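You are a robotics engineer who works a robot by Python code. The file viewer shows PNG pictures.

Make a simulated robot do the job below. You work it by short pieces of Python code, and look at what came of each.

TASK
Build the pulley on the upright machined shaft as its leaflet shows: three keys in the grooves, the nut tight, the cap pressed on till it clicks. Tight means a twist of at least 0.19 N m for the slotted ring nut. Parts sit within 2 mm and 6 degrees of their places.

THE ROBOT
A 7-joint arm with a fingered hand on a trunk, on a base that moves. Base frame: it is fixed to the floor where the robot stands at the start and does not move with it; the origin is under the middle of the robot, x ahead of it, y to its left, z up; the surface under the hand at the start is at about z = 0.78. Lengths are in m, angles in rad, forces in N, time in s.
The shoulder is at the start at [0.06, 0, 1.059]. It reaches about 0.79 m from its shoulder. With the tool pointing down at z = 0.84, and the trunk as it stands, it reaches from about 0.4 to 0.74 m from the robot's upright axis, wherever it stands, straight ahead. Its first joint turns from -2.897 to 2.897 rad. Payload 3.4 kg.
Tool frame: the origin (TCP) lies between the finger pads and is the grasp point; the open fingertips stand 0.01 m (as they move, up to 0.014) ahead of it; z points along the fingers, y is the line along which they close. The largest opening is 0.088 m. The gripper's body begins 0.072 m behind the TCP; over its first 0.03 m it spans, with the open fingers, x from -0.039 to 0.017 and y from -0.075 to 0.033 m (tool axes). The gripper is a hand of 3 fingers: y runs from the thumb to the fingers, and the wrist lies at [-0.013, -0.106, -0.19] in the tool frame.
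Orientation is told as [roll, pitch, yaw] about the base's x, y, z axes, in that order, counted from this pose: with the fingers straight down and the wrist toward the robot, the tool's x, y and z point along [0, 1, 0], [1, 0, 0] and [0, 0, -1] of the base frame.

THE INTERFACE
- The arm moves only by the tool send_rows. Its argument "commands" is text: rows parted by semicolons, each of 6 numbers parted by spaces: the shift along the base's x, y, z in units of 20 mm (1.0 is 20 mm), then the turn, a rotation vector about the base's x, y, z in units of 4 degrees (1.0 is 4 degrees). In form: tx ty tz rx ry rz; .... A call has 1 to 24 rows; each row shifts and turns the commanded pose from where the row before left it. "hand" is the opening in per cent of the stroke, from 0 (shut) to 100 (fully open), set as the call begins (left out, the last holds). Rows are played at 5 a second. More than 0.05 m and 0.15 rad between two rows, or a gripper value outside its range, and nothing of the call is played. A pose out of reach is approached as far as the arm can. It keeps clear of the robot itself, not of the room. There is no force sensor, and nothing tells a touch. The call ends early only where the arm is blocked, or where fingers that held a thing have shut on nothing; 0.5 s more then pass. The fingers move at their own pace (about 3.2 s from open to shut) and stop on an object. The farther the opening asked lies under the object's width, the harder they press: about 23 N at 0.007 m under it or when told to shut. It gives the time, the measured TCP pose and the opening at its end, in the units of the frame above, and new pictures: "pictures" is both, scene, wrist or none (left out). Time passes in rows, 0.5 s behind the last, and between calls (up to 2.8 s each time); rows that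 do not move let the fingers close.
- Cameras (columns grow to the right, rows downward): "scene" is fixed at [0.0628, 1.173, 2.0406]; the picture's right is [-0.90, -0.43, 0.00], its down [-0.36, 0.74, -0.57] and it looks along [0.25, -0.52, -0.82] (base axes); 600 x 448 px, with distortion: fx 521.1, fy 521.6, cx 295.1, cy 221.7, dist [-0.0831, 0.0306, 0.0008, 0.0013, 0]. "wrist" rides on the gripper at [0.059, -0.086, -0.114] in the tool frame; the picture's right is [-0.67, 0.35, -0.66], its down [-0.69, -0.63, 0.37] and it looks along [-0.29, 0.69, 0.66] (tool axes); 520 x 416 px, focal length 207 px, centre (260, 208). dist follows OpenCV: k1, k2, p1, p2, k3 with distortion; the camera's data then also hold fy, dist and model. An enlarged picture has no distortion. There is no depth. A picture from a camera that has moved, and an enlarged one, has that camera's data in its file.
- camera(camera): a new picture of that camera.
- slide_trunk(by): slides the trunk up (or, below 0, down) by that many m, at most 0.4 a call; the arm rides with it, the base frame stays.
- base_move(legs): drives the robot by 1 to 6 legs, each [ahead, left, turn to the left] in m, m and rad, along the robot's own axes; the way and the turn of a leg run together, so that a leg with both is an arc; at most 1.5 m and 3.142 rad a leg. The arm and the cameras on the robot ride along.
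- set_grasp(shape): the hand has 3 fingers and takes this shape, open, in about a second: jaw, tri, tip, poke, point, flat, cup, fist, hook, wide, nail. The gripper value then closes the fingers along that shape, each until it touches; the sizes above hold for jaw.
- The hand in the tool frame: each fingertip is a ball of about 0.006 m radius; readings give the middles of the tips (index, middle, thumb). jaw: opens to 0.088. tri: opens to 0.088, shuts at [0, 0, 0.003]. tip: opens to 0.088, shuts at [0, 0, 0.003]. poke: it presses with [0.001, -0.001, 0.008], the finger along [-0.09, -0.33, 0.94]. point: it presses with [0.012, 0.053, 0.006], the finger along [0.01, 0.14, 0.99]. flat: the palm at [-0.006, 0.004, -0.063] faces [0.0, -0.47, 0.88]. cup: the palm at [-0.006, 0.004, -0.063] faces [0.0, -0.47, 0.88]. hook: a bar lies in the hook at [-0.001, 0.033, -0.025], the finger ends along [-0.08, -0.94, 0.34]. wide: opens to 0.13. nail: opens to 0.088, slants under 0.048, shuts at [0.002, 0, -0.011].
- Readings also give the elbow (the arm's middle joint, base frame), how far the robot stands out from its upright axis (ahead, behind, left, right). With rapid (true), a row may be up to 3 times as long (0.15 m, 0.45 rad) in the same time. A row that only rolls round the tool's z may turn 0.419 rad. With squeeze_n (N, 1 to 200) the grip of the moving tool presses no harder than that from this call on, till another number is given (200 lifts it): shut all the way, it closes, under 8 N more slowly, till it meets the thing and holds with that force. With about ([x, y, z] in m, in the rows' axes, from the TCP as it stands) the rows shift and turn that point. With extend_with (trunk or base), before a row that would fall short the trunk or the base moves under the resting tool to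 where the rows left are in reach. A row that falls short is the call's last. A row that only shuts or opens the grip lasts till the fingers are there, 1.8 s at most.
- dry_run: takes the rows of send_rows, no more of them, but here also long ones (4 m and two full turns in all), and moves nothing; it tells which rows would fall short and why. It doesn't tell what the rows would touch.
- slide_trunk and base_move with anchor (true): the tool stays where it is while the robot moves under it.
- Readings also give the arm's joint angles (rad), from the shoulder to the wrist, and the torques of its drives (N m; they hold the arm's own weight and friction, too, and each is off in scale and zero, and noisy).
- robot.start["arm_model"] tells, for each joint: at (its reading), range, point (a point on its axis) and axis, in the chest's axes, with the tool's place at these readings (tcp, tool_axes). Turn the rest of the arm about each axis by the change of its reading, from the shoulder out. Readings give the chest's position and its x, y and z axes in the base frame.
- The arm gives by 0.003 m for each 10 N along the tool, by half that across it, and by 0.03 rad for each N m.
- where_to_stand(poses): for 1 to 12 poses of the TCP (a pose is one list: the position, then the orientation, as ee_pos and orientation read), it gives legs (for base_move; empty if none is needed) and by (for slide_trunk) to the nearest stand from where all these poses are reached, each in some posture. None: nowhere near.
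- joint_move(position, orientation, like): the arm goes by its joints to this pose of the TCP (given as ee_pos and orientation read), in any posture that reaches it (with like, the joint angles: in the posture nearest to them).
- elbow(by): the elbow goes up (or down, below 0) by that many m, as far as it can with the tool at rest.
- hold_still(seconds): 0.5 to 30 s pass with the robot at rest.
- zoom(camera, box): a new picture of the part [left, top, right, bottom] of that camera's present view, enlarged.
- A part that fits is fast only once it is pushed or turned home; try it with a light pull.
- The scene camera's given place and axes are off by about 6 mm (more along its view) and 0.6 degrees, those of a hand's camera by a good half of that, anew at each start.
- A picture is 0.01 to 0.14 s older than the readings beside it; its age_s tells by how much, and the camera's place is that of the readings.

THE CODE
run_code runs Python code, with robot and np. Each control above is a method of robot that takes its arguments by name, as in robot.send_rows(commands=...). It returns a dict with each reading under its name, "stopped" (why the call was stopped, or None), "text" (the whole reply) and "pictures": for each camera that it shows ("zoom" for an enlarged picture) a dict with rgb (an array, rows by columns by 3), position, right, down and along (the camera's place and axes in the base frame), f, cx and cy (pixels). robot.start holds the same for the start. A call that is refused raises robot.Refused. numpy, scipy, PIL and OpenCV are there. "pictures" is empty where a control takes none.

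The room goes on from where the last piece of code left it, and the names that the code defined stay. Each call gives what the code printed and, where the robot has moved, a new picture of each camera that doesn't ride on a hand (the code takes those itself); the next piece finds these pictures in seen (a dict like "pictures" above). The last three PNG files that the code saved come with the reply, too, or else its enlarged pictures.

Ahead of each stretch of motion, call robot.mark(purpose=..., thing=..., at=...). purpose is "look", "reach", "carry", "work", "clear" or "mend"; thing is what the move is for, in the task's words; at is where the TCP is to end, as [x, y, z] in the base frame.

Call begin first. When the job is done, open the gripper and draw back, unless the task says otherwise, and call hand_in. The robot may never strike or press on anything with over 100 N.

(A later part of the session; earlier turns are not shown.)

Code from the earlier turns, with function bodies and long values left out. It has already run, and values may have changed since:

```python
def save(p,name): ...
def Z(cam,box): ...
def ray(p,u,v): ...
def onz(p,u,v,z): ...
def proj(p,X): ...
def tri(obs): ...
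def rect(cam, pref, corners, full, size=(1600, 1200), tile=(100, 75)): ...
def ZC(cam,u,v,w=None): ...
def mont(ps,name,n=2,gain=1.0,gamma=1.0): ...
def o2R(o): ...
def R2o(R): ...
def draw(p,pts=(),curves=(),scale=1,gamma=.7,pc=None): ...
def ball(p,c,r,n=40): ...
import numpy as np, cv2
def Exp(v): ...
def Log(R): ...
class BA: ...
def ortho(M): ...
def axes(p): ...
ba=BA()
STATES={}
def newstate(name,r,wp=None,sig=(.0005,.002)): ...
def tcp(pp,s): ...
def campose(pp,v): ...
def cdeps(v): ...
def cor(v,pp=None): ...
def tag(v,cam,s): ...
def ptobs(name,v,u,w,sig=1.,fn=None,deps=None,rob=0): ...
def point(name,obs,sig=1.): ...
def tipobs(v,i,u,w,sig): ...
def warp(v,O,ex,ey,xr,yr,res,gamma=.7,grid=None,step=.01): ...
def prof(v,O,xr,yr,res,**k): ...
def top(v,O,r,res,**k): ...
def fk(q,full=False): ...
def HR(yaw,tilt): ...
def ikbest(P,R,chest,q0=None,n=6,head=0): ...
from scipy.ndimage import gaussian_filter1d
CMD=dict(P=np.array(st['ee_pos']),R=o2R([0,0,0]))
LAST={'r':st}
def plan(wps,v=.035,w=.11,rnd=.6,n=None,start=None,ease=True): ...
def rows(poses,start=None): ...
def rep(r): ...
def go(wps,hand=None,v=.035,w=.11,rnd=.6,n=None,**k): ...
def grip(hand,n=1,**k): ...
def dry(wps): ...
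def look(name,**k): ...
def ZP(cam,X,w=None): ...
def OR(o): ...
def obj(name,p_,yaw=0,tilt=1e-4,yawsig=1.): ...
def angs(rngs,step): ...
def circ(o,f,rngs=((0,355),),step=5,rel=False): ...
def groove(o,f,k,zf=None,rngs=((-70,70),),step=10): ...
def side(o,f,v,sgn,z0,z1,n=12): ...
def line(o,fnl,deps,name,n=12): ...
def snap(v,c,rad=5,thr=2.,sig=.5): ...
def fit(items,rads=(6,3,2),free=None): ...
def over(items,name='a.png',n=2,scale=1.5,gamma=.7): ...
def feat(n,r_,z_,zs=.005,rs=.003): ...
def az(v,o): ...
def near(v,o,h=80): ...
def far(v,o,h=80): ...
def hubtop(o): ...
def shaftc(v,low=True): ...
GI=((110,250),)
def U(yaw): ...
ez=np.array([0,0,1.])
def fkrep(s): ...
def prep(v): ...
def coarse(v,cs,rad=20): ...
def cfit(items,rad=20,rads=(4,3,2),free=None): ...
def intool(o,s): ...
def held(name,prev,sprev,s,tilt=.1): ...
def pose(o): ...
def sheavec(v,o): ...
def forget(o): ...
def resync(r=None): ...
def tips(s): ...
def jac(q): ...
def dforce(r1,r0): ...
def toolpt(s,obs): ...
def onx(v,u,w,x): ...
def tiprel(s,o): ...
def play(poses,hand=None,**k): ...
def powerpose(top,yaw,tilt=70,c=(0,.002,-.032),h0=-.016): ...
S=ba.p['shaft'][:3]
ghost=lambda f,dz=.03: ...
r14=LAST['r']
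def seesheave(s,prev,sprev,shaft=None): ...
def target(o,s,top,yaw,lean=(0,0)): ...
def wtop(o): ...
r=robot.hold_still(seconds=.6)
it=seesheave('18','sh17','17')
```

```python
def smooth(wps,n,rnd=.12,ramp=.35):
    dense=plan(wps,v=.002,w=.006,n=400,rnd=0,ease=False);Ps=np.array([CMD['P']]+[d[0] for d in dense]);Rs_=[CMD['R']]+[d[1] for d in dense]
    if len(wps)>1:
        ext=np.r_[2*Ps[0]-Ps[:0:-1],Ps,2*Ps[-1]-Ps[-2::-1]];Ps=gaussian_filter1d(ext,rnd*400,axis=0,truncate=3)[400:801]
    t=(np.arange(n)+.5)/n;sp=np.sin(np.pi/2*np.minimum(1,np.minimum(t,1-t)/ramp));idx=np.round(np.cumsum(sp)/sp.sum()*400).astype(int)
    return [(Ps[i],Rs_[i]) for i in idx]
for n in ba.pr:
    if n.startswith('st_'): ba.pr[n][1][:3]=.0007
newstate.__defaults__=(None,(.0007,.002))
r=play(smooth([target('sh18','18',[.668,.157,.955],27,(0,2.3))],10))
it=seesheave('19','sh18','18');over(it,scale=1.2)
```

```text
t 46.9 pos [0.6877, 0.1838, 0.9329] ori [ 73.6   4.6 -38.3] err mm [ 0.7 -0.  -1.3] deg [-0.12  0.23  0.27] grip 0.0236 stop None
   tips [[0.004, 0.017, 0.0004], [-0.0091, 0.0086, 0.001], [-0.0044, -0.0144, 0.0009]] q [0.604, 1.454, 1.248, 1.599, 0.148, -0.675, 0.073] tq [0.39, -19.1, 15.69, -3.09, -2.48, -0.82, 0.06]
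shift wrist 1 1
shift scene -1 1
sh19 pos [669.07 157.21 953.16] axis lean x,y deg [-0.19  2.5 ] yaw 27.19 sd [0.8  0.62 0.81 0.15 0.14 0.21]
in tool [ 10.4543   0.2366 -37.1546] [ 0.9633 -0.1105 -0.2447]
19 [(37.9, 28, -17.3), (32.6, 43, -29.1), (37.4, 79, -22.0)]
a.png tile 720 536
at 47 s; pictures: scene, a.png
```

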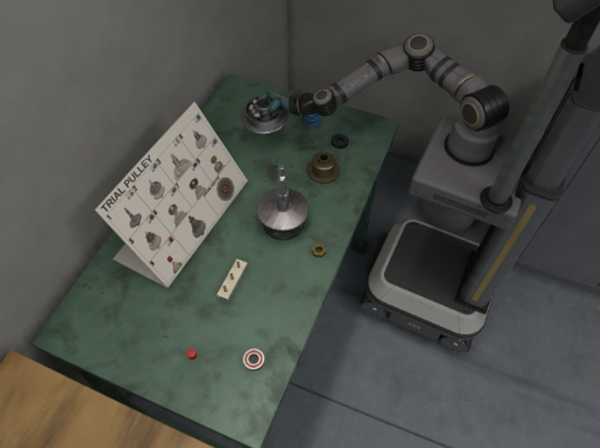

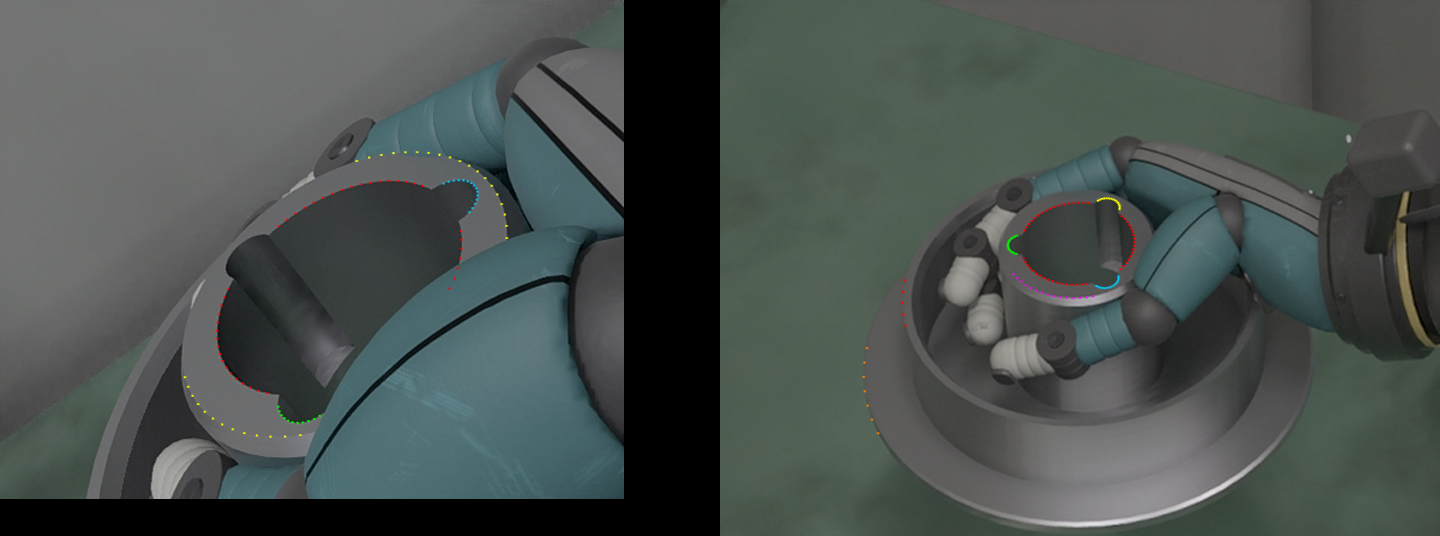

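```python
print(intool('sh18','18')[0]);S=ba.p['shaft'][:3].copy();print(S)
r=play(smooth([target('sh19','19',[.60,.245,1.095],17,(0,2.4)),target('sh19','19',S+[0,.002,.079],3.7,(0,2.2))],22,rnd=.1,ramp=.28))
it=seesheave('20','sh19','19');sx=ZP('scene',S,110);over(it+[(sx,[]),(STATES['20']['W'],[])],scale=1.2)
```

```text
[ 0.0107  0.0002 -0.0372]
[0.4731 0.4146 1.0308]
t 52.5 pos [0.5015, 0.4336, 1.0904] ori [ 74.5   4.1 -61.6] err mm [ 0.1 -0.2  0.4] deg [-0.35  0.06  0.28] grip 0.0236 stop None
   tips [[0.004, 0.017, 0.0004], [-0.0091, 0.0086, 0.001], [-0.0044, -0.0144, 0.0009]] q [-0.382, 1.154, 1.33, 1.314, 0.749, -1.735, 0.054] tq [0.2, -23.37, 8.91, -5.29, -4.18, -0.63, 0.09]
shift wrist 1 1
shift scene 1 1
sh20 pos [ 473.17  416.35 1109.96] axis lean x,y deg [0.28 2.89] yaw 4.07 sd [0.76 0.72 0.91 0.14 0.13 0.19]
in tool [ 10.1433   0.225  -37.0597] [ 0.9651 -0.1144 -0.2357]
20 [(38.0, 5, -16.7), (32.8, 20, -28.5), (37.6, 56, -21.3)]
a.png tile 720 536
at 53 s; pictures: scene, a.png
```

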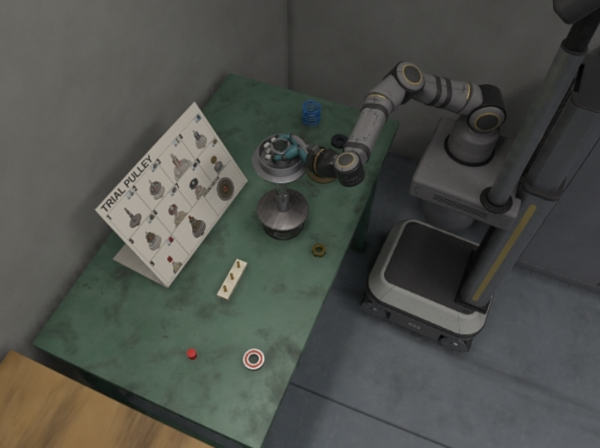

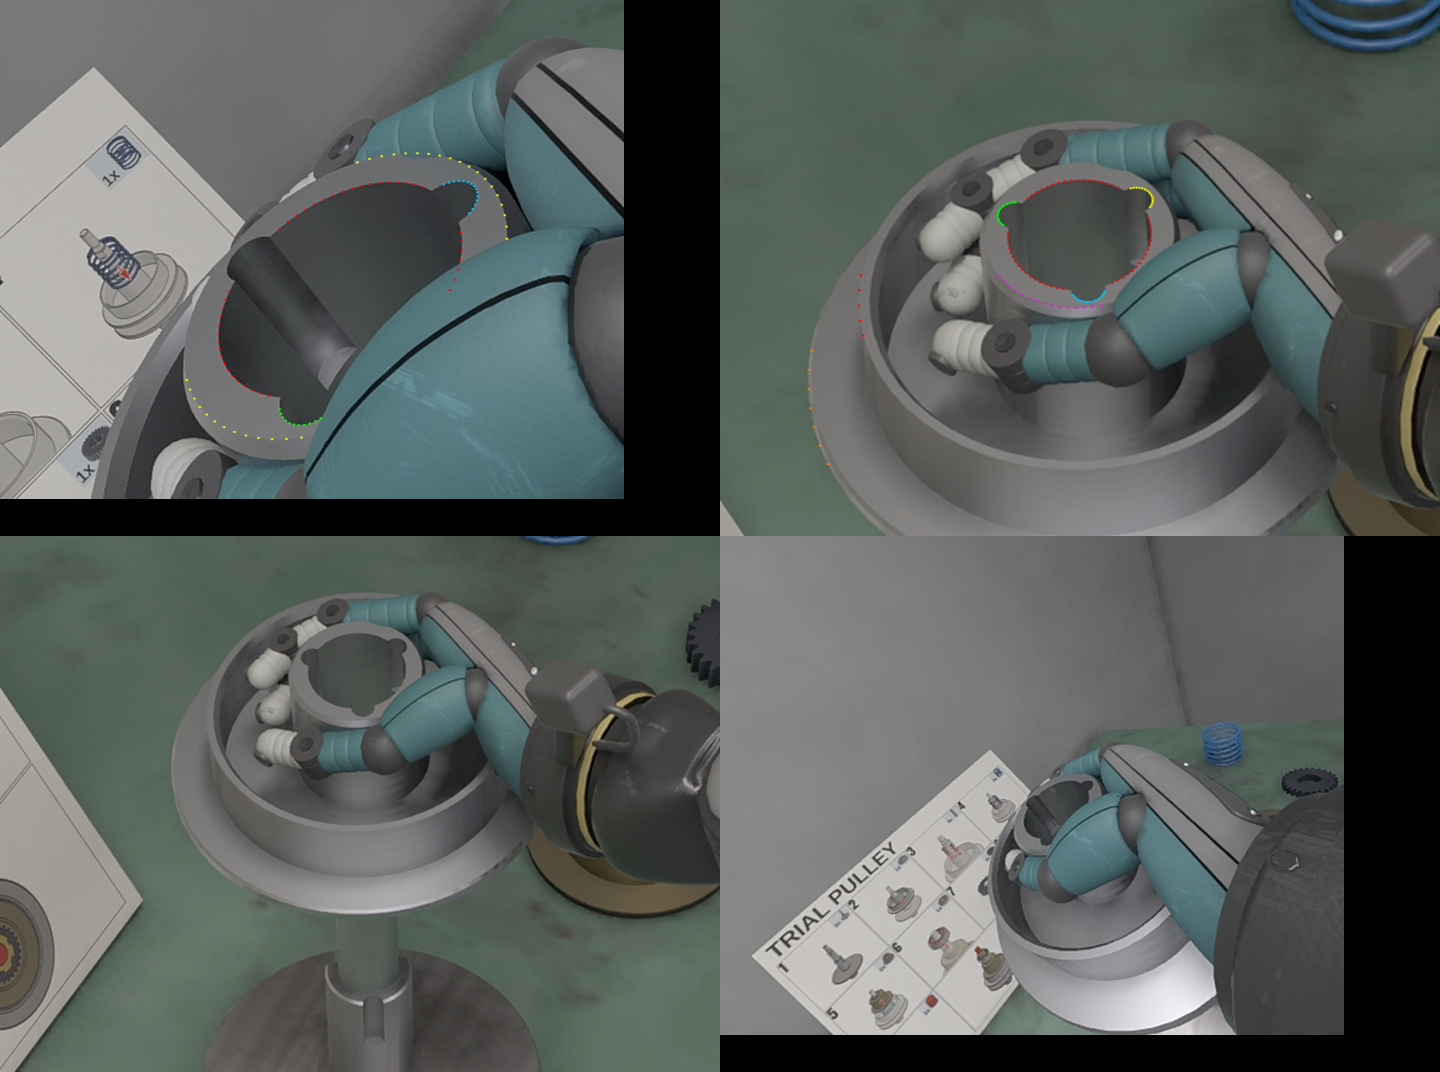

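```python
v=it[0][0];ptobs('lf4',v,94/1.2-.1,67/1.2-.1,1.);ptobs('lf3',v,128/1.2-.1,124/1.2-.1,1.);ba.solve();ba.rms('wrist20');pose('sh20');S=ba.p['shaft'][:3].copy();pose('shaft')
r=play(smooth([target('sh20','20',S+[0,.001,.03],3.7,(0,2.2)),target('sh20','20',S+[0,0,-.031],3.7,(0,-.8))],14))
it=seesheave('21','sh20','20');over(it,scale=1.4)
```

```text
{'pt_lf4_wrist20_74': (0.7, 2), 'pt_lf3_wrist20_75': (0.8, 2)}
sh20 pos [ 473.19  416.39 1109.95] axis lean x,y deg [0.3  2.87] yaw 4.07 sd [0.75 0.68 0.88 0.13 0.13 0.19]
shaft pos [ 473.18  414.73 1030.79] axis lean x,y deg [-0. -0.] yaw 3.63 sd [0.74 0.58 0.9  0.   0.   0.21]
t 55.6 pos [0.5023, 0.4333, 0.9797] ori [ 76.4   7.  -61.6] err mm [ 0.6  0.3 -1.8] deg [-0.38  0.11  0.1 ] grip 0.0235 stop None
   tips [[0.004, 0.017, 0.0004], [-0.0091, 0.0086, 0.001], [-0.0044, -0.0144, 0.0009]] q [-0.389, 1.36, 1.234, 1.361, 0.609, -1.724, 0.291] tq [0.37, -22.98, 9.55, -4.42, -4.07, -1.45, 0.06]
shift wrist 0 0
shift scene 2 -3
sh21 pos [473.8  414.52 998.47] axis lean x,y deg [ 0.11 -0.18] yaw 3.77 sd [0.71 0.67 0.93 0.15 0.14 0.19]
in tool [ 10.0503   0.3079 -36.9417] [ 0.9658 -0.1194 -0.2304]
21 [(37.9, 5, -16.4), (32.8, 20, -28.2), (37.7, 56, -20.9)]
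a.png tile 840 626
at 56 s; pictures: scene, a.png
```

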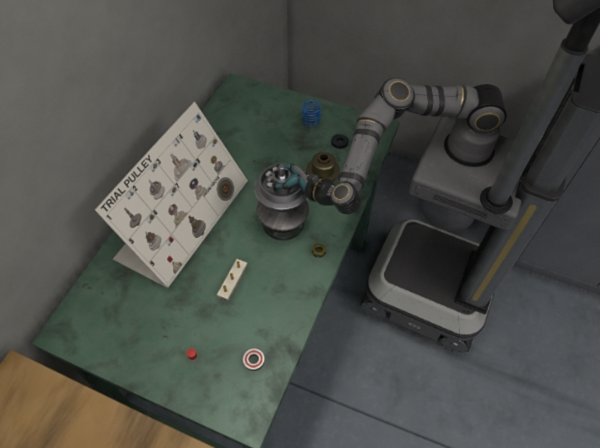

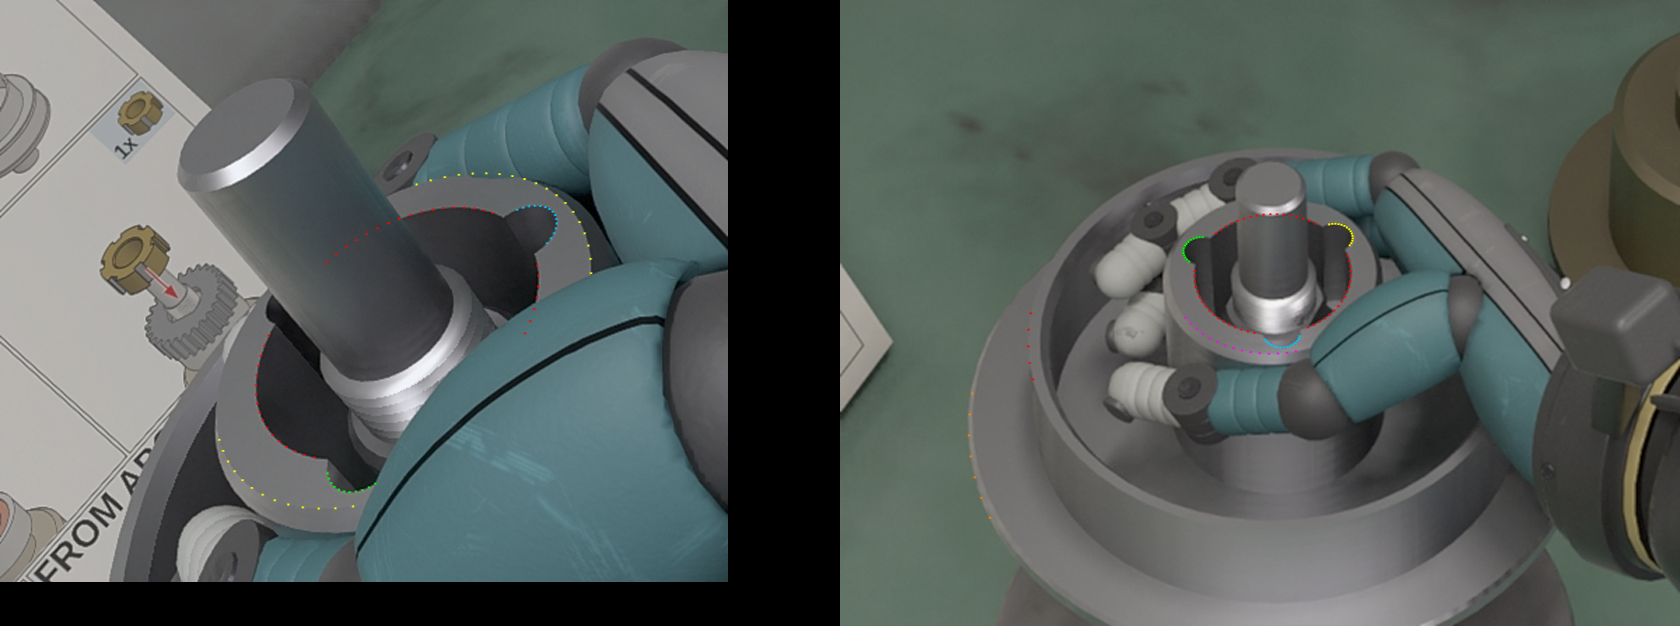

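```python
v=it[0][0];ba.drop('sh21.h_bore@w')
it2=[(v,shaftc(v,False))];cfit(it2,20);o='sh21'
it2=[(v,shaftc(v,False)+[circ(o,'h_bore',((20,100),(200,220),(260,290)),rel=True)])];fit(it2,(3,2))
def rel(o,h=0):
    O=ba.p[o];d=O[:3]-ba.p['shaft'][:3];b=d-h*OR(O)[:,2];print(o,'top-shaft',np.round(d*1000,2),'bottom',np.round(b*1000,2),'lean',np.round(np.degrees(OR(O)[:2,2]),2),'dyaw',round(np.degrees(O[5]-ba.p['shaft'][5]),2));return b
rel(o,.066);pose('shaft');ba.show('wrist','scene','st_21');over(it2,n=1)
```

```text
shift wrist 4 2
sh21 top-shaft [  0.13   0.02 -31.31] bottom [  0.01   0.16 -97.31] lean [ 0.1  -0.12] dyaw 0.14
shaft pos [ 473.48  414.87 1030.26] axis lean x,y deg [-0. -0.] yaw 3.61 sd [0.69 0.53 0.82 0.   0.   0.2 ]
wrist [ 0.73  4.13 -0.94 -3.04 -1.6  -1.06] +- [0.59 0.73 0.53 1.35 1.06 1.29]
scene [-2.58  4.34 -5.86  3.07  2.64  8.77] +- [1.44 2.07 1.85 0.55 0.47 1.26]
st_21 [-0.34 -0.3   1.02 -0.84 -0.73  0.3 ] +- [0.4  0.41 0.44 1.54 1.74 1.9 ]
a.png tile 780 624
at 56 s; pictures: a.png
```

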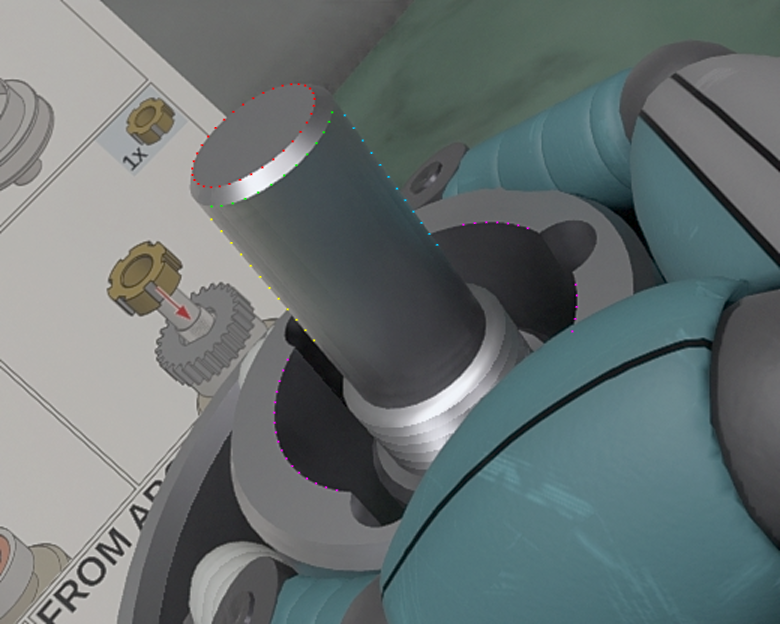

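```python
r21=LAST['r'];P21=CMD['P'].copy()
r=go([(P21-.018*ez,None)],n=6);F=dforce(r,r21);print(F)
if F[2]<6 and r['ee_pos'][2]-CMD['P'][2]<.002:
    r=play(smooth([(P21-.066*ez,None)],8));print(dforce(r,r21))
def seesheave2(s,prev,sprev):
    look(s);o='sh'+s;held(o,prev,sprev,s)
    v=ZP('wrist',ba.p[o][:3]+.005*ez,140);sc=ZP('scene',ba.p[o][:3]+.015*ez,75)
    it=[(v,[circ(o,'h_bore',((40,100),(200,220),(260,275)),rel=True)]+wtop(o)[1:]),(sc,[circ(o,'h_bore',((20,100),(140,220)),rel=True)]+hubtop(o)[1:]+[circ(o,'h_top',((60,130),)),circ(o,'h_disc',((20,50),))])]
    cfit(it,30);rel(o,.066);return it
it=seesheave2('22','sh21','21');over(it,scale=1.4)
```

```text
t 57.2 pos [0.501, 0.4326, 0.9612] ori [ 76.4   7.  -61.6] err mm [-0.7 -0.4 -2.3] deg [-0.38  0.11  0.1 ] grip 0.0235 stop None
   tips [[0.004, 0.017, 0.0004], [-0.0091, 0.0086, 0.001], [-0.0044, -0.0144, 0.0009]] q [-0.398, 1.391, 1.206, 1.353, 0.593, -1.717, 0.323] tq [-0.04, -23.19, 9.24, -4.44, -3.98, -1.53, 0.1]
[ 0.7  0.4 -0.1]
t 59.0 pos [0.5013, 0.4335, 0.9148] ori [ 76.4   7.  -61.6] err mm [-0.4  0.5 -0.7] deg [-0.38  0.11  0.1 ] grip 0.0235 stop None
   tips [[0.004, 0.017, 0.0004], [-0.0091, 0.0086, 0.001], [-0.0044, -0.0144, 0.0009]] q [-0.435, 1.473, 1.14, 1.3, 0.557, -1.688, 0.394] tq [0.27, -23.66, 8.59, -4.58, -3.89, -1.78, 0.13]
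[ 0.9  1.7 -0.3]
shift wrist 0 0
shift scene -2 -1
sh22 top-shaft [  0.18   0.4  -97.16] bottom [  -0.26    0.39 -163.16] lean [0.38 0.  ] dyaw 0.05
a.png tile 840 626
at 59 s; pictures: scene, a.png
```

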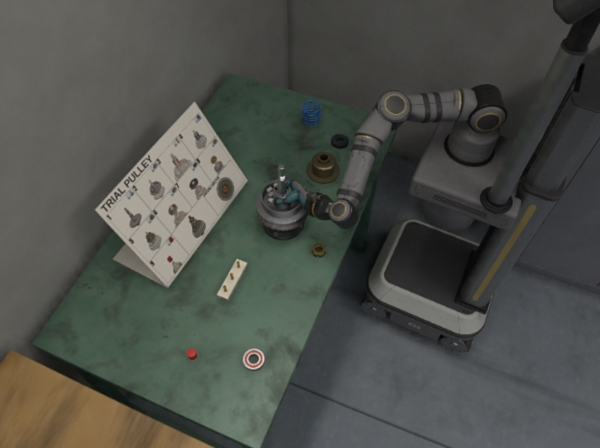

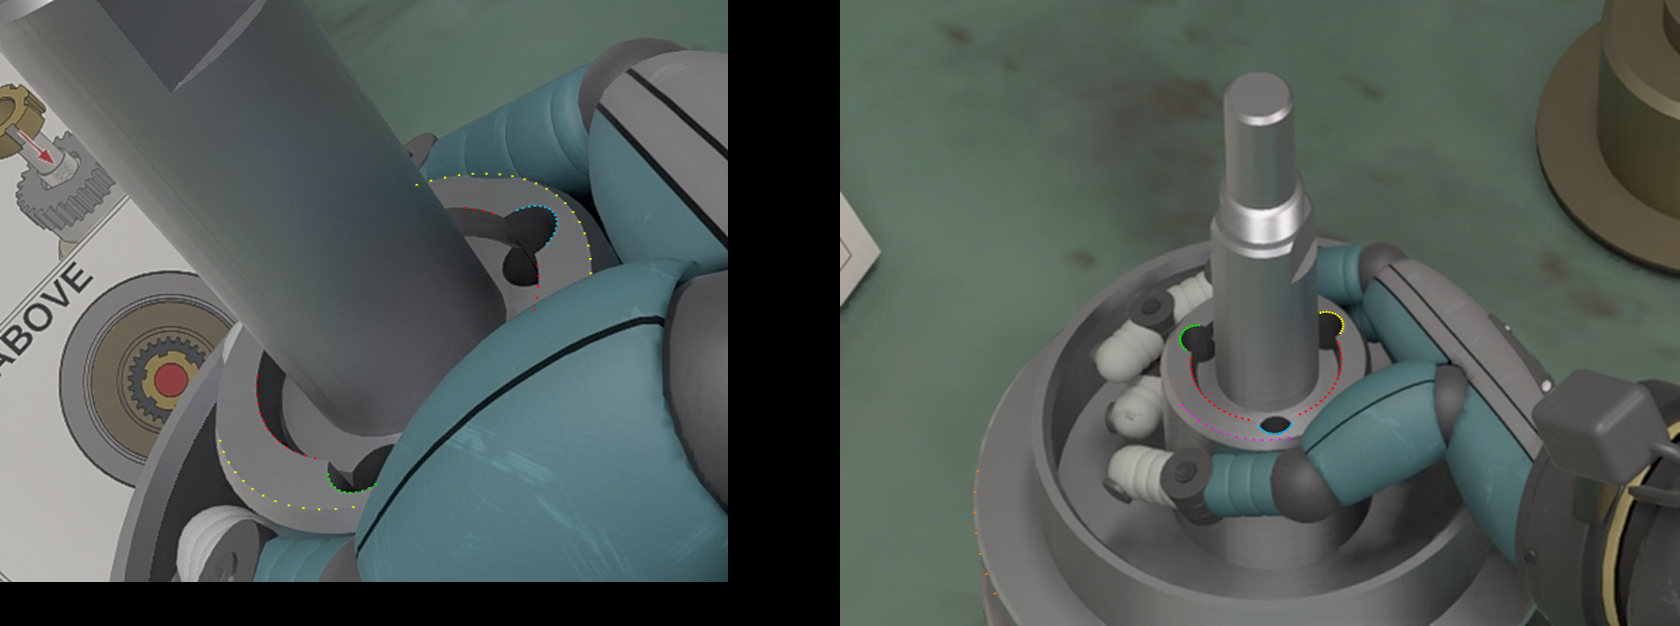

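```python
r=go([(CMD['P']-.007*ez,None)],n=3);print(dforce(r,r21))
it=seesheave2('23','sh22','22');v=it[0][0]
def shoulder(v,ks): return [side('shaft','s_12',v,s,-.065,-.095) for s in(1,-1)]+[groove('shaft','s_gr',k,'s_12',GI) for k in ks]
it2=[(v,shoulder(v,[2])+[circ('shaft','s_12',((90,135),))])];cfit(it2,14);rel('sh23',.066)
over([(v,it[0][1]+it2[0][1]),it[1]],scale=1.5)
```

```text
t 59.9 pos [0.5017, 0.4331, 0.9105] ori [ 76.4   6.9 -61.8] err mm [0.  0.1 2. ] deg [-0.46  0.01 -0.08] grip 0.0236 stop None
   tips [[0.004, 0.017, 0.0004], [-0.0091, 0.0086, 0.001], [-0.0044, -0.0144, 0.0009]] q [-0.44, 1.484, 1.134, 1.292, 0.555, -1.684, 0.398] tq [0.16, -19.7, 7.2, -4.09, -2.62, -1.43, 0.07]
[1.2 2.4 5.6]
shift wrist -1 -1
shift scene 0 0
sh23 top-shaft [  -0.06    0.1  -101.36] bottom [  -0.02    0.14 -167.36] lean [-0.03 -0.03] dyaw 0.12
shift wrist -3 -1
sh23 top-shaft [   0.01   -0.15 -101.84] bottom [   0.18   -0.1  -167.83] lean [-0.15 -0.04] dyaw 0.07
a.png tile 900 670
at 60 s; pictures: scene, a.png
```

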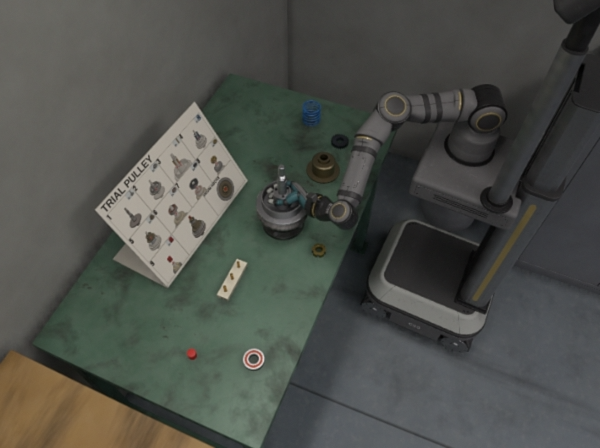

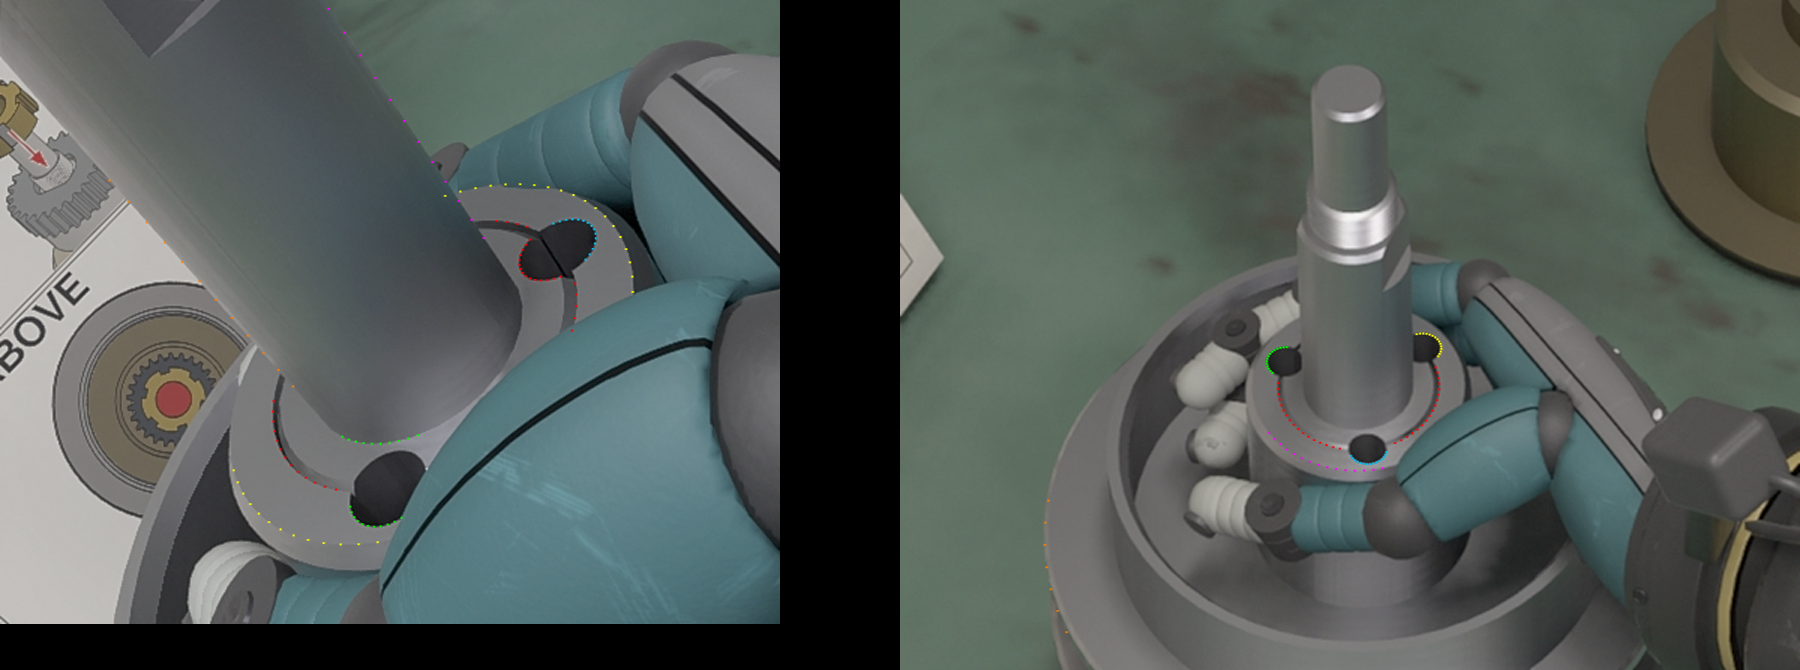

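```python
robot.mark(purpose='clear',thing='sliding pulley half (sheave)',at=(CMD['P']+.15*ez).tolist())
r=grip(50,n=1);print(dforce(r,r21))
it=seesheave2('24','sh23','23');v=it[0][0]
it2=[(v,shoulder(v,[2])+[circ('shaft','s_12',((90,135),))])];cfit(it2,14);rel('sh24',.066);print(intool('sh24','24'))
over([(v,it[0][1]+it2[0][1]),it[1]],scale=1.5)
```

```text
t 62.3 pos [0.5003, 0.4331, 0.9088] ori [ 76.8   7.4 -61.5] err mm [-1.4  0.1  0.3] deg [ 0.16 -0.05  0.1 ] grip 0.0443 stop None
   tips [[0.005, 0.0272, 0.0032], [-0.009, 0.0268, 0.0033], [-0.0003, -0.0285, 0.0025]] q [-0.447, 1.491, 1.129, 1.278, 0.55, -1.677, 0.408] tq [0.09, -12.22, 4.61, -1.32, -0.71, -0.02, -0.01]
[ 1.1  0.8 17.1]
shift wrist -6 -10
shift scene -4 -4
sh24 top-shaft [  -0.05    0.04 -101.54] bottom [   0.09    0.01 -167.54] lean [-0.12  0.03] dyaw 0.09
shift wrist -2 0
sh24 top-shaft [   0.03   -0.16 -101.89] bottom [   0.25   -0.17 -167.89] lean [-0.19  0.01] dyaw 0.08
(array([ 0.0121,  0.0003, -0.0374]), array([[ 0.2611, -0.0205,  0.9651],
       [ 0.4113, -0.9021, -0.1304],
       [ 0.8733,  0.431 , -0.2271]]))
a.png tile 900 670
at 62 s; pictures: scene, a.png
```

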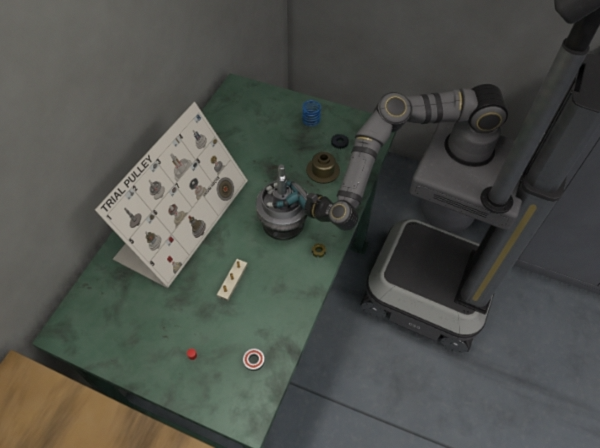

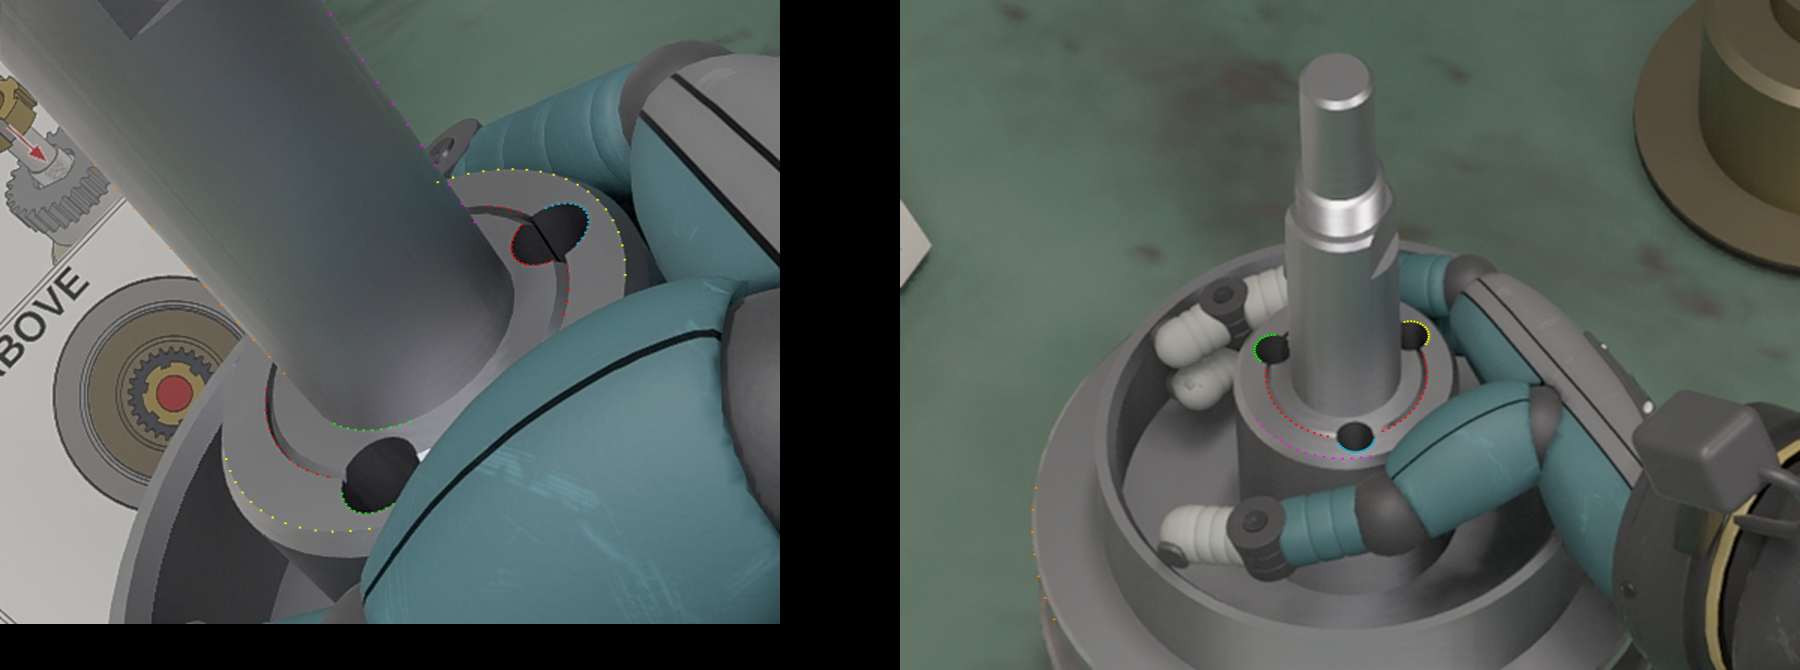

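```python
P_=CMD['P'].copy();R_=CMD['R'].copy();back=-R_[:,2]*[1,1,0]-.5*R_[:,1]*[1,1,0];back/=np.linalg.norm(back)
kz=ZP('scene',[.51,.647,.81],60)
r=play(plan([(P_+.012*ez+.001*back,None),(P_+.05*ez+.0015*back,None)],n=4,rnd=0,ease=False)+plan([(P_+.135*ez+.006*back,R_),(P_+.165*ez+.006*back,HR(-52,66))],start=dict(P=P_+.05*ez+.0015*back,R=R_),rnd=0,v=.028))
r=robot.set_grasp(shape='tip');rep(r)
robot.mark(purpose='reach',thing='first key',at=[.508,.687,.812])
r=robot.base_move(legs=[[0,.25,0]]);resync(r);rep(r);print(r['text'])
look('25');kw=ZP('wrist',[.51,.647,.81],110)
mont([STATES['25']['W'],kw,kz,ZP('scene',CMD['P']+[-.02,0,.02],80)],'a.png',gamma=.7)
```

```text
t 65.4 pos [0.4954, 0.4337, 1.0732] ori [ 65.9   0.2 -51.9] err mm [-0.3  1.  -0.3] deg [0.15 0.18 0.15] grip 0.0443 stop None
   tips [[0.005, 0.0272, 0.0032], [-0.009, 0.0268, 0.0033], [-0.0003, -0.0285, 0.0025]] q [-0.26, 1.133, 1.375, 1.456, 0.805, -1.62, -0.108] tq [-0.04, -11.27, 5.12, -2.55, -0.71, -0.17, -0.01]
t 66.3 pos [0.4955, 0.4335, 1.0731] ori [ 65.8   0.2 -52. ] err mm [-0.2  0.8 -0.4] deg [ 0.08  0.27 -0.02] grip 0.0781 stop None
   tips [[0.0013, 0.0491, 0.0019], [-0.0079, -0.0018, -0.0362], [0.0, -0.0496, 0.0025]] q [-0.26, 1.133, 1.375, 1.456, 0.805, -1.62, -0.106] tq [0.38, -12.02, 5.41, -2.29, -0.65, -0.15, 0.04]
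t 68.1 pos [0.4951, 0.6795, 1.0725] ori [ 66.2   0.2 -51.8] err mm [0. 0. 0.] deg [0. 0. 0.] grip 0.0781 stop None
   tips [[0.0, 0.0496, 0.0019], [-0.0082, -0.0027, -0.0401], [0.0006, -0.0497, 0.0005]] q [-0.255, 1.131, 1.377, 1.461, 0.806, -1.621, -0.106] tq [-0.37, -10.88, 4.91, -2.7, -0.77, -0.04, -0.07]
time: 68.1
ee_pos: [0.4951, 0.6795, 1.0725]
orientation: [1.155, 0.003, -0.904]
grip_width: 0.0781
shape: tip
fingertips: [[0.0, 0.0496, 0.0019], [-0.0082, -0.0027, -0.0401], [0.0006, -0.0497, 0.0005]]
joint angles: [-0.255, 1.131, 1.377, 1.461, 0.806, -1.621, -0.106]
joint torques: [-0.37, -10.88, 4.91, -2.7, -0.77, -0.04, -0.07]
elbow: [0.2855, 0.3393, 1.1626]
trunk travel left (down, up): [-0.532, 0.058]
robot x, y, heading: [-0.0013, 0.2459, 0.003]
stands out: [0.537, 0.245, 0.483, 0.262]
chest position: [0.0006, 0.2471, 1.0592]
chest axes: [[1.0, 0.0016, 0.0002], [-0.0016, 1.0, -0.0006], [-0.0002, 0.0006, 1.0]]
a.png tile 600 447
at 68 s; pictures: scene, a.png
```

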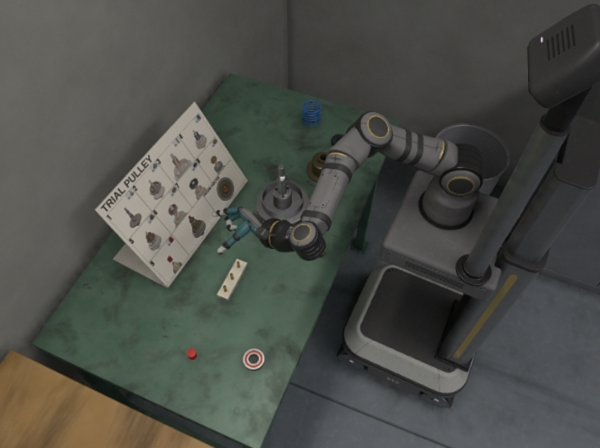

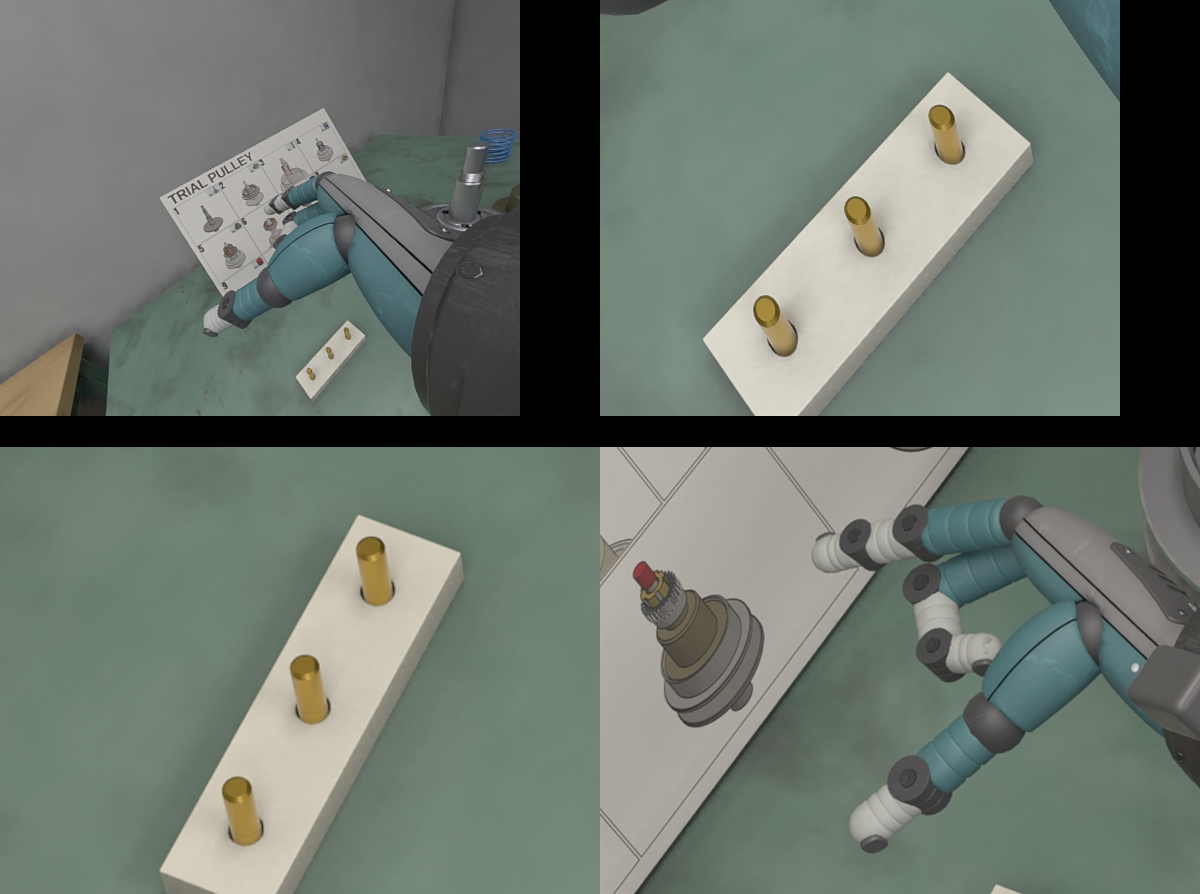

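```python
vs=ZP('wrist',ba.p['shaft'][:3]-.03*ez,86)
cs=shaftc(vs,False)+[side('shaft','s_12',vs,s,-.06,-.085) for s in(1,-1)]
cfit([(vs,cs)]);ba.show('st_25','wrist','scene');pose('shaft')
feat('k_top',3,0,1e-6);feat('k_r',4,-1);feat('k_hole',5,-24)
def keyc(v,o,z1=-.02,z0=-.003,topc=True): return ([circ(o,'k_top',step=15)] if topc else [])+[side(o,'k_r',v,s,z0,z1) for s in(1,-1)]
it=[]
for n,a,b,ha,hb in [('kc',(341,116),(371,547-447),(349,149),(377,591-447)),('kb',(257,209),(304,666-447),(269,240),(312,708-447)),('ka',(166,309),(236,788-447),(182,339),(245,830-447))]:
    X,e=tri([(cor(kw),*a),(cor(kz),*b)]);H,e2=tri([(cor(kw),*ha),(cor(kz),*hb)]);print(n,X,e,H,e2);obj(n,X,0,.1,1e-3)
it=[(v,sum([keyc(v,o) for o in('ka','kb','kc')],[])) for v in (kw,kz)]
fit(it,(3,2,2));[pose(o) for o in('ka','kb','kc')];ba.show('k_top','k_r')
print('rack top corner',tri([(cor(kw),430,145),(cor(kz),460,552-447)]),'bottom',tri([(cor(kw),433,161),(cor(kz),464,578-447)]))
over(it+[(vs,cs)],scale=1.5)
```

```text
shift wrist 1 4
st_25 [ 0.29 -0.63 -0.12 -0.93  1.02  0.75] +- [0.51 0.52 0.46 1.62 1.07 1.72]
wrist [ 0.5   4.29 -1.07 -1.71 -1.55 -2.03] +- [0.57 0.71 0.52 1.16 0.88 1.05]
scene [-4.35  5.27 -3.46  3.33  2.9   9.84] +- [1.16 1.48 1.57 0.52 0.45 0.99]
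shaft pos [ 473.11  414.96 1030.31] axis lean x,y deg [-0. -0.] yaw 3.67 sd [0.64 0.48 0.74 0.   0.   0.16]
kc [0.5109 0.6077 0.8175] [6.918549539910703e-05, 6.918549539893248e-05] [0.5113 0.6078 0.793 ] [4.786739572829257e-05, 4.786739572817143e-05]
kb [0.5091 0.6471 0.8157] [4.7292292635990093e-05, 4.729229263595087e-05] [0.5089 0.6475 0.7928] [0.0001948078423961715, 0.00019480784239623458]
ka [0.5068 0.687  0.8153] [2.4781570776808866e-05, 2.4781570776708855e-05] [0.5063 0.6876 0.7924] [0.00025474239067449674, 0.00025474239067463676]
ka pos [506.84 687.18 816.74] axis lean x,y deg [ 0.39 -0.32] yaw 0.0 sd [0.81 0.72 1.65 0.42 0.79 0.06]
kb pos [509.36 647.18 816.73] axis lean x,y deg [ 0.65 -0.29] yaw 0.0 sd [0.86 0.8  1.86 0.68 1.03 0.06]
kc pos [511.83 607.11 816.64] axis lean x,y deg [ 1.2  -1.35] yaw 0.0 sd [0.98 0.98 2.22 1.16 1.32 0.06]
k_top [3.16 0.  ] +- [0.04 0.  ]
k_r [ 3.8 -1. ] +- [0.03 5.  ]
rack top corner (array([0.4955, 0.5882, 0.7962]), [0.00013601554037380177, 0.00013601554037395762]) bottom (array([0.4972, 0.5862, 0.7776]), [9.20111376183126e-05, 9.201113761826193e-05])
a.png tile 900 670
at 70 s; pictures: a.png
```

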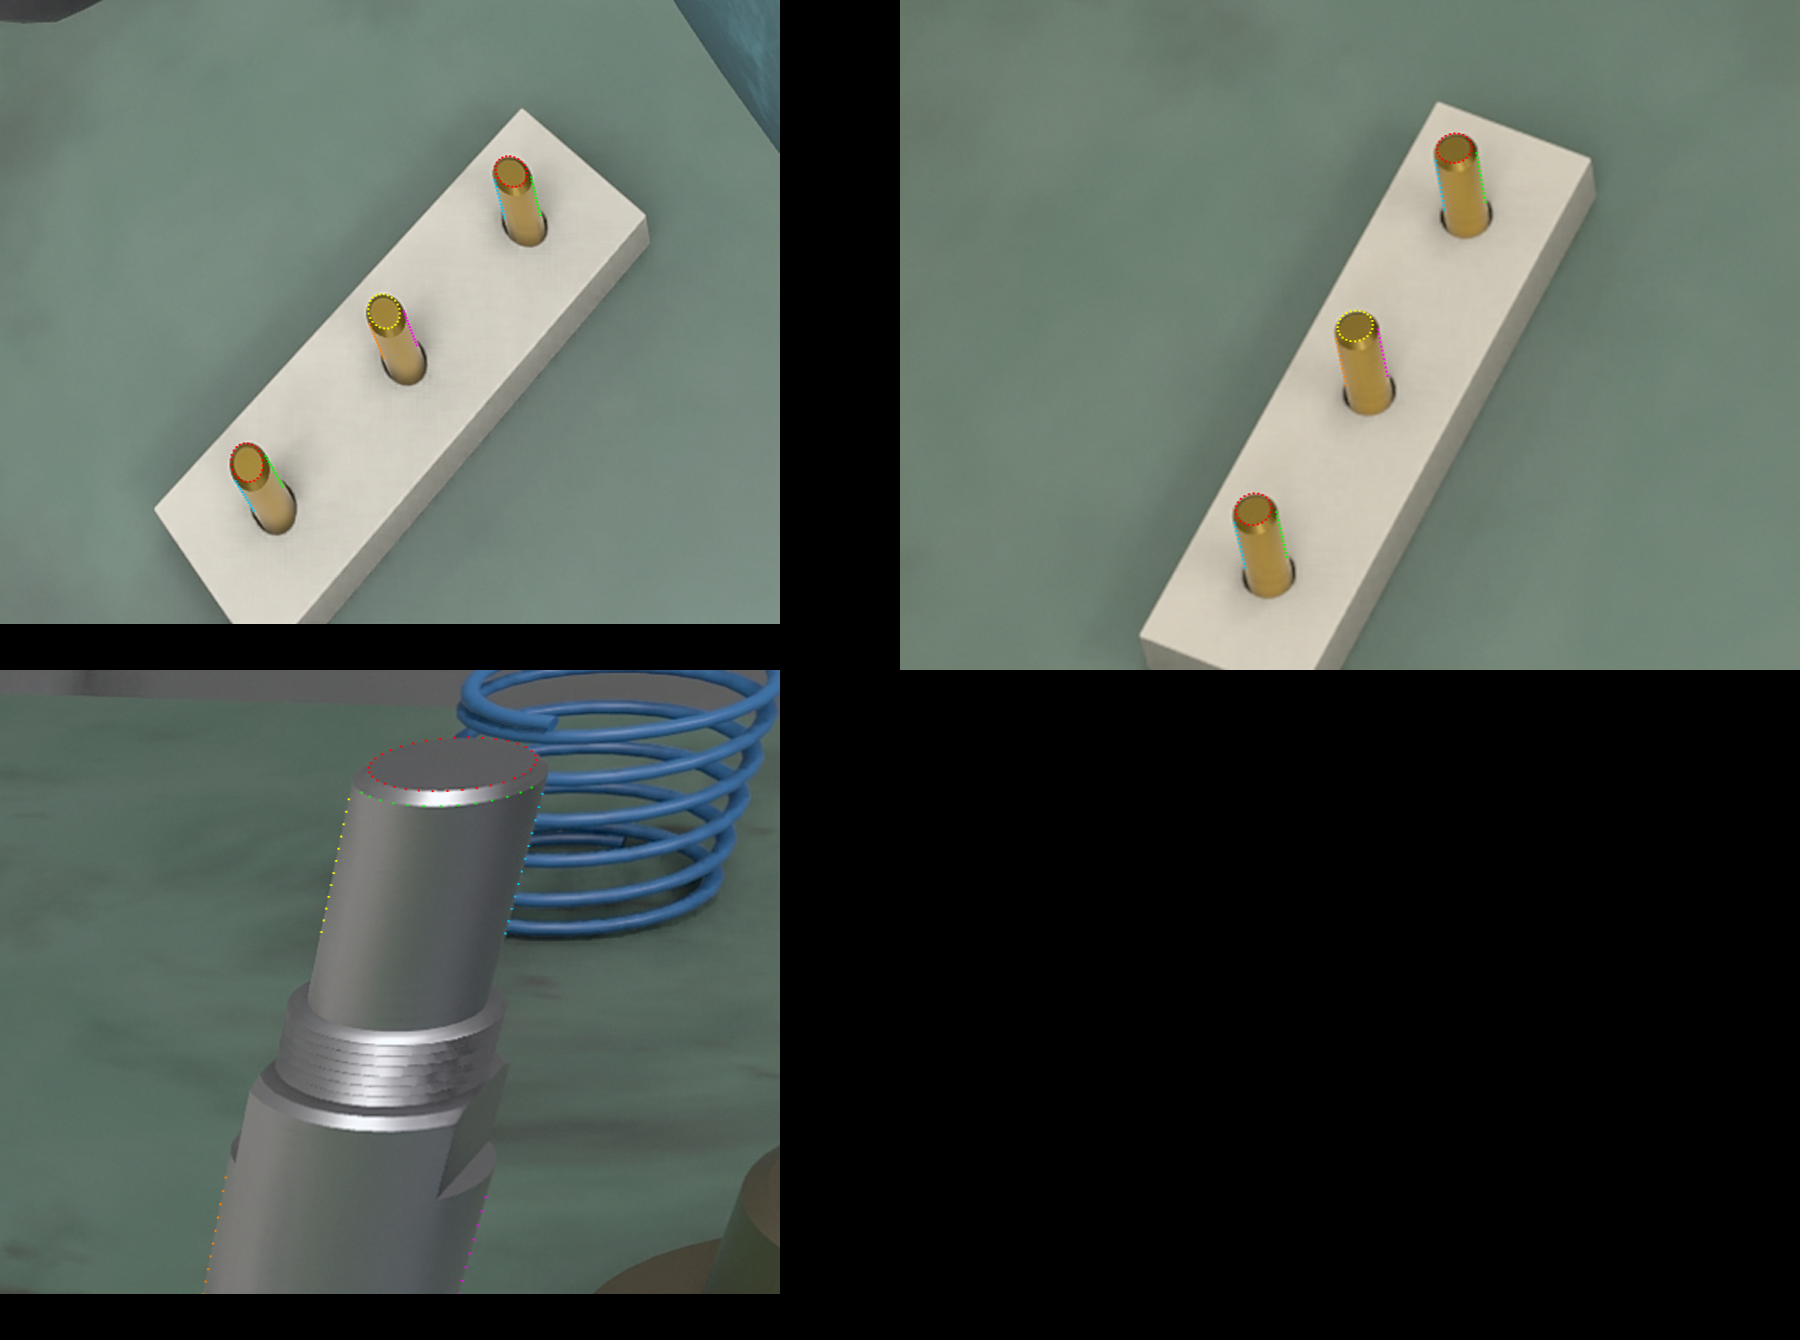

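```python
ba.p['k_top'][0]=.0027;ba.pr['k_top']=(np.array([.0027,0]),np.array([.0002,1e-6]));ba.drop('k_top@')
for o in('ka','kb','kc'): ba.obs('z_'+o,lambda pp,o=o:(pp[o][2:3]-.8165)/.001,[o],0)
KT=18
def kpose(top,yaw,d=.006,tip=(0,0,.003)):
    R=HR(yaw,KT);return np.array(top)-d*ez-R@np.array(tip),R
def hole(k):
    a=ba.p['shaft'][5]+k*2*np.pi/3;e=np.array([np.cos(a),np.sin(a),0]);return ba.p['shaft'][:3]+.018*e+ba.p['s_12'][1]*ez,e,(np.degrees(a)+90+180)%360-180
Pk,Rk=kpose(ba.p['ka'][:3],0);H,e,psi=hole(2);print(H,psi)
dry([(Pk,Rk),(Pk+.15*ez,Rk),kpose(H+.16*ez,psi),kpose(H+.02*ez,psi)])
r=play(smooth([(Pk+.06*ez,Rk),(Pk+.011*ez,Rk)],14,rnd=.05,ramp=.2),hand=24)
look('26');v=ZP('wrist',ba.p['ka'][:3]-.004*ez,86);s_=ZP('scene',ba.p['ka'][:3],50)
it=[(v,keyc(v,'ka')),(s_,keyc(s_,'ka'))];over(it)
```

```text
[0.4651 0.3988 0.9284] -26.32277168108567
every row is in reach
fingertips at the last pose, as now bent (base frame): [[0.509, 0.377, 0.944], [0.453, 0.382, 0.981], [0.42, 0.421, 0.945]]
t 75.6 pos [0.5068, 0.6873, 0.8257] ori [17.6  0.1 -0.1] err mm [-0.   1.   1.1] deg [-0.41  0.06 -0.06] grip 0.0207 stop None
   tips [[0.0008, 0.0166, 0.0039], [-0.0068, -0.0028, -0.0399], [0.0005, -0.0176, 0.0011]] q [-0.199, 1.426, 1.201, 1.236, 1.122, -0.974, -1.342] tq [-0.12, -12.85, 5.26, -1.62, -0.4, 0.11, 0.02]
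a.png tile 900 670
at 76 s; pictures: scene, a.png
```

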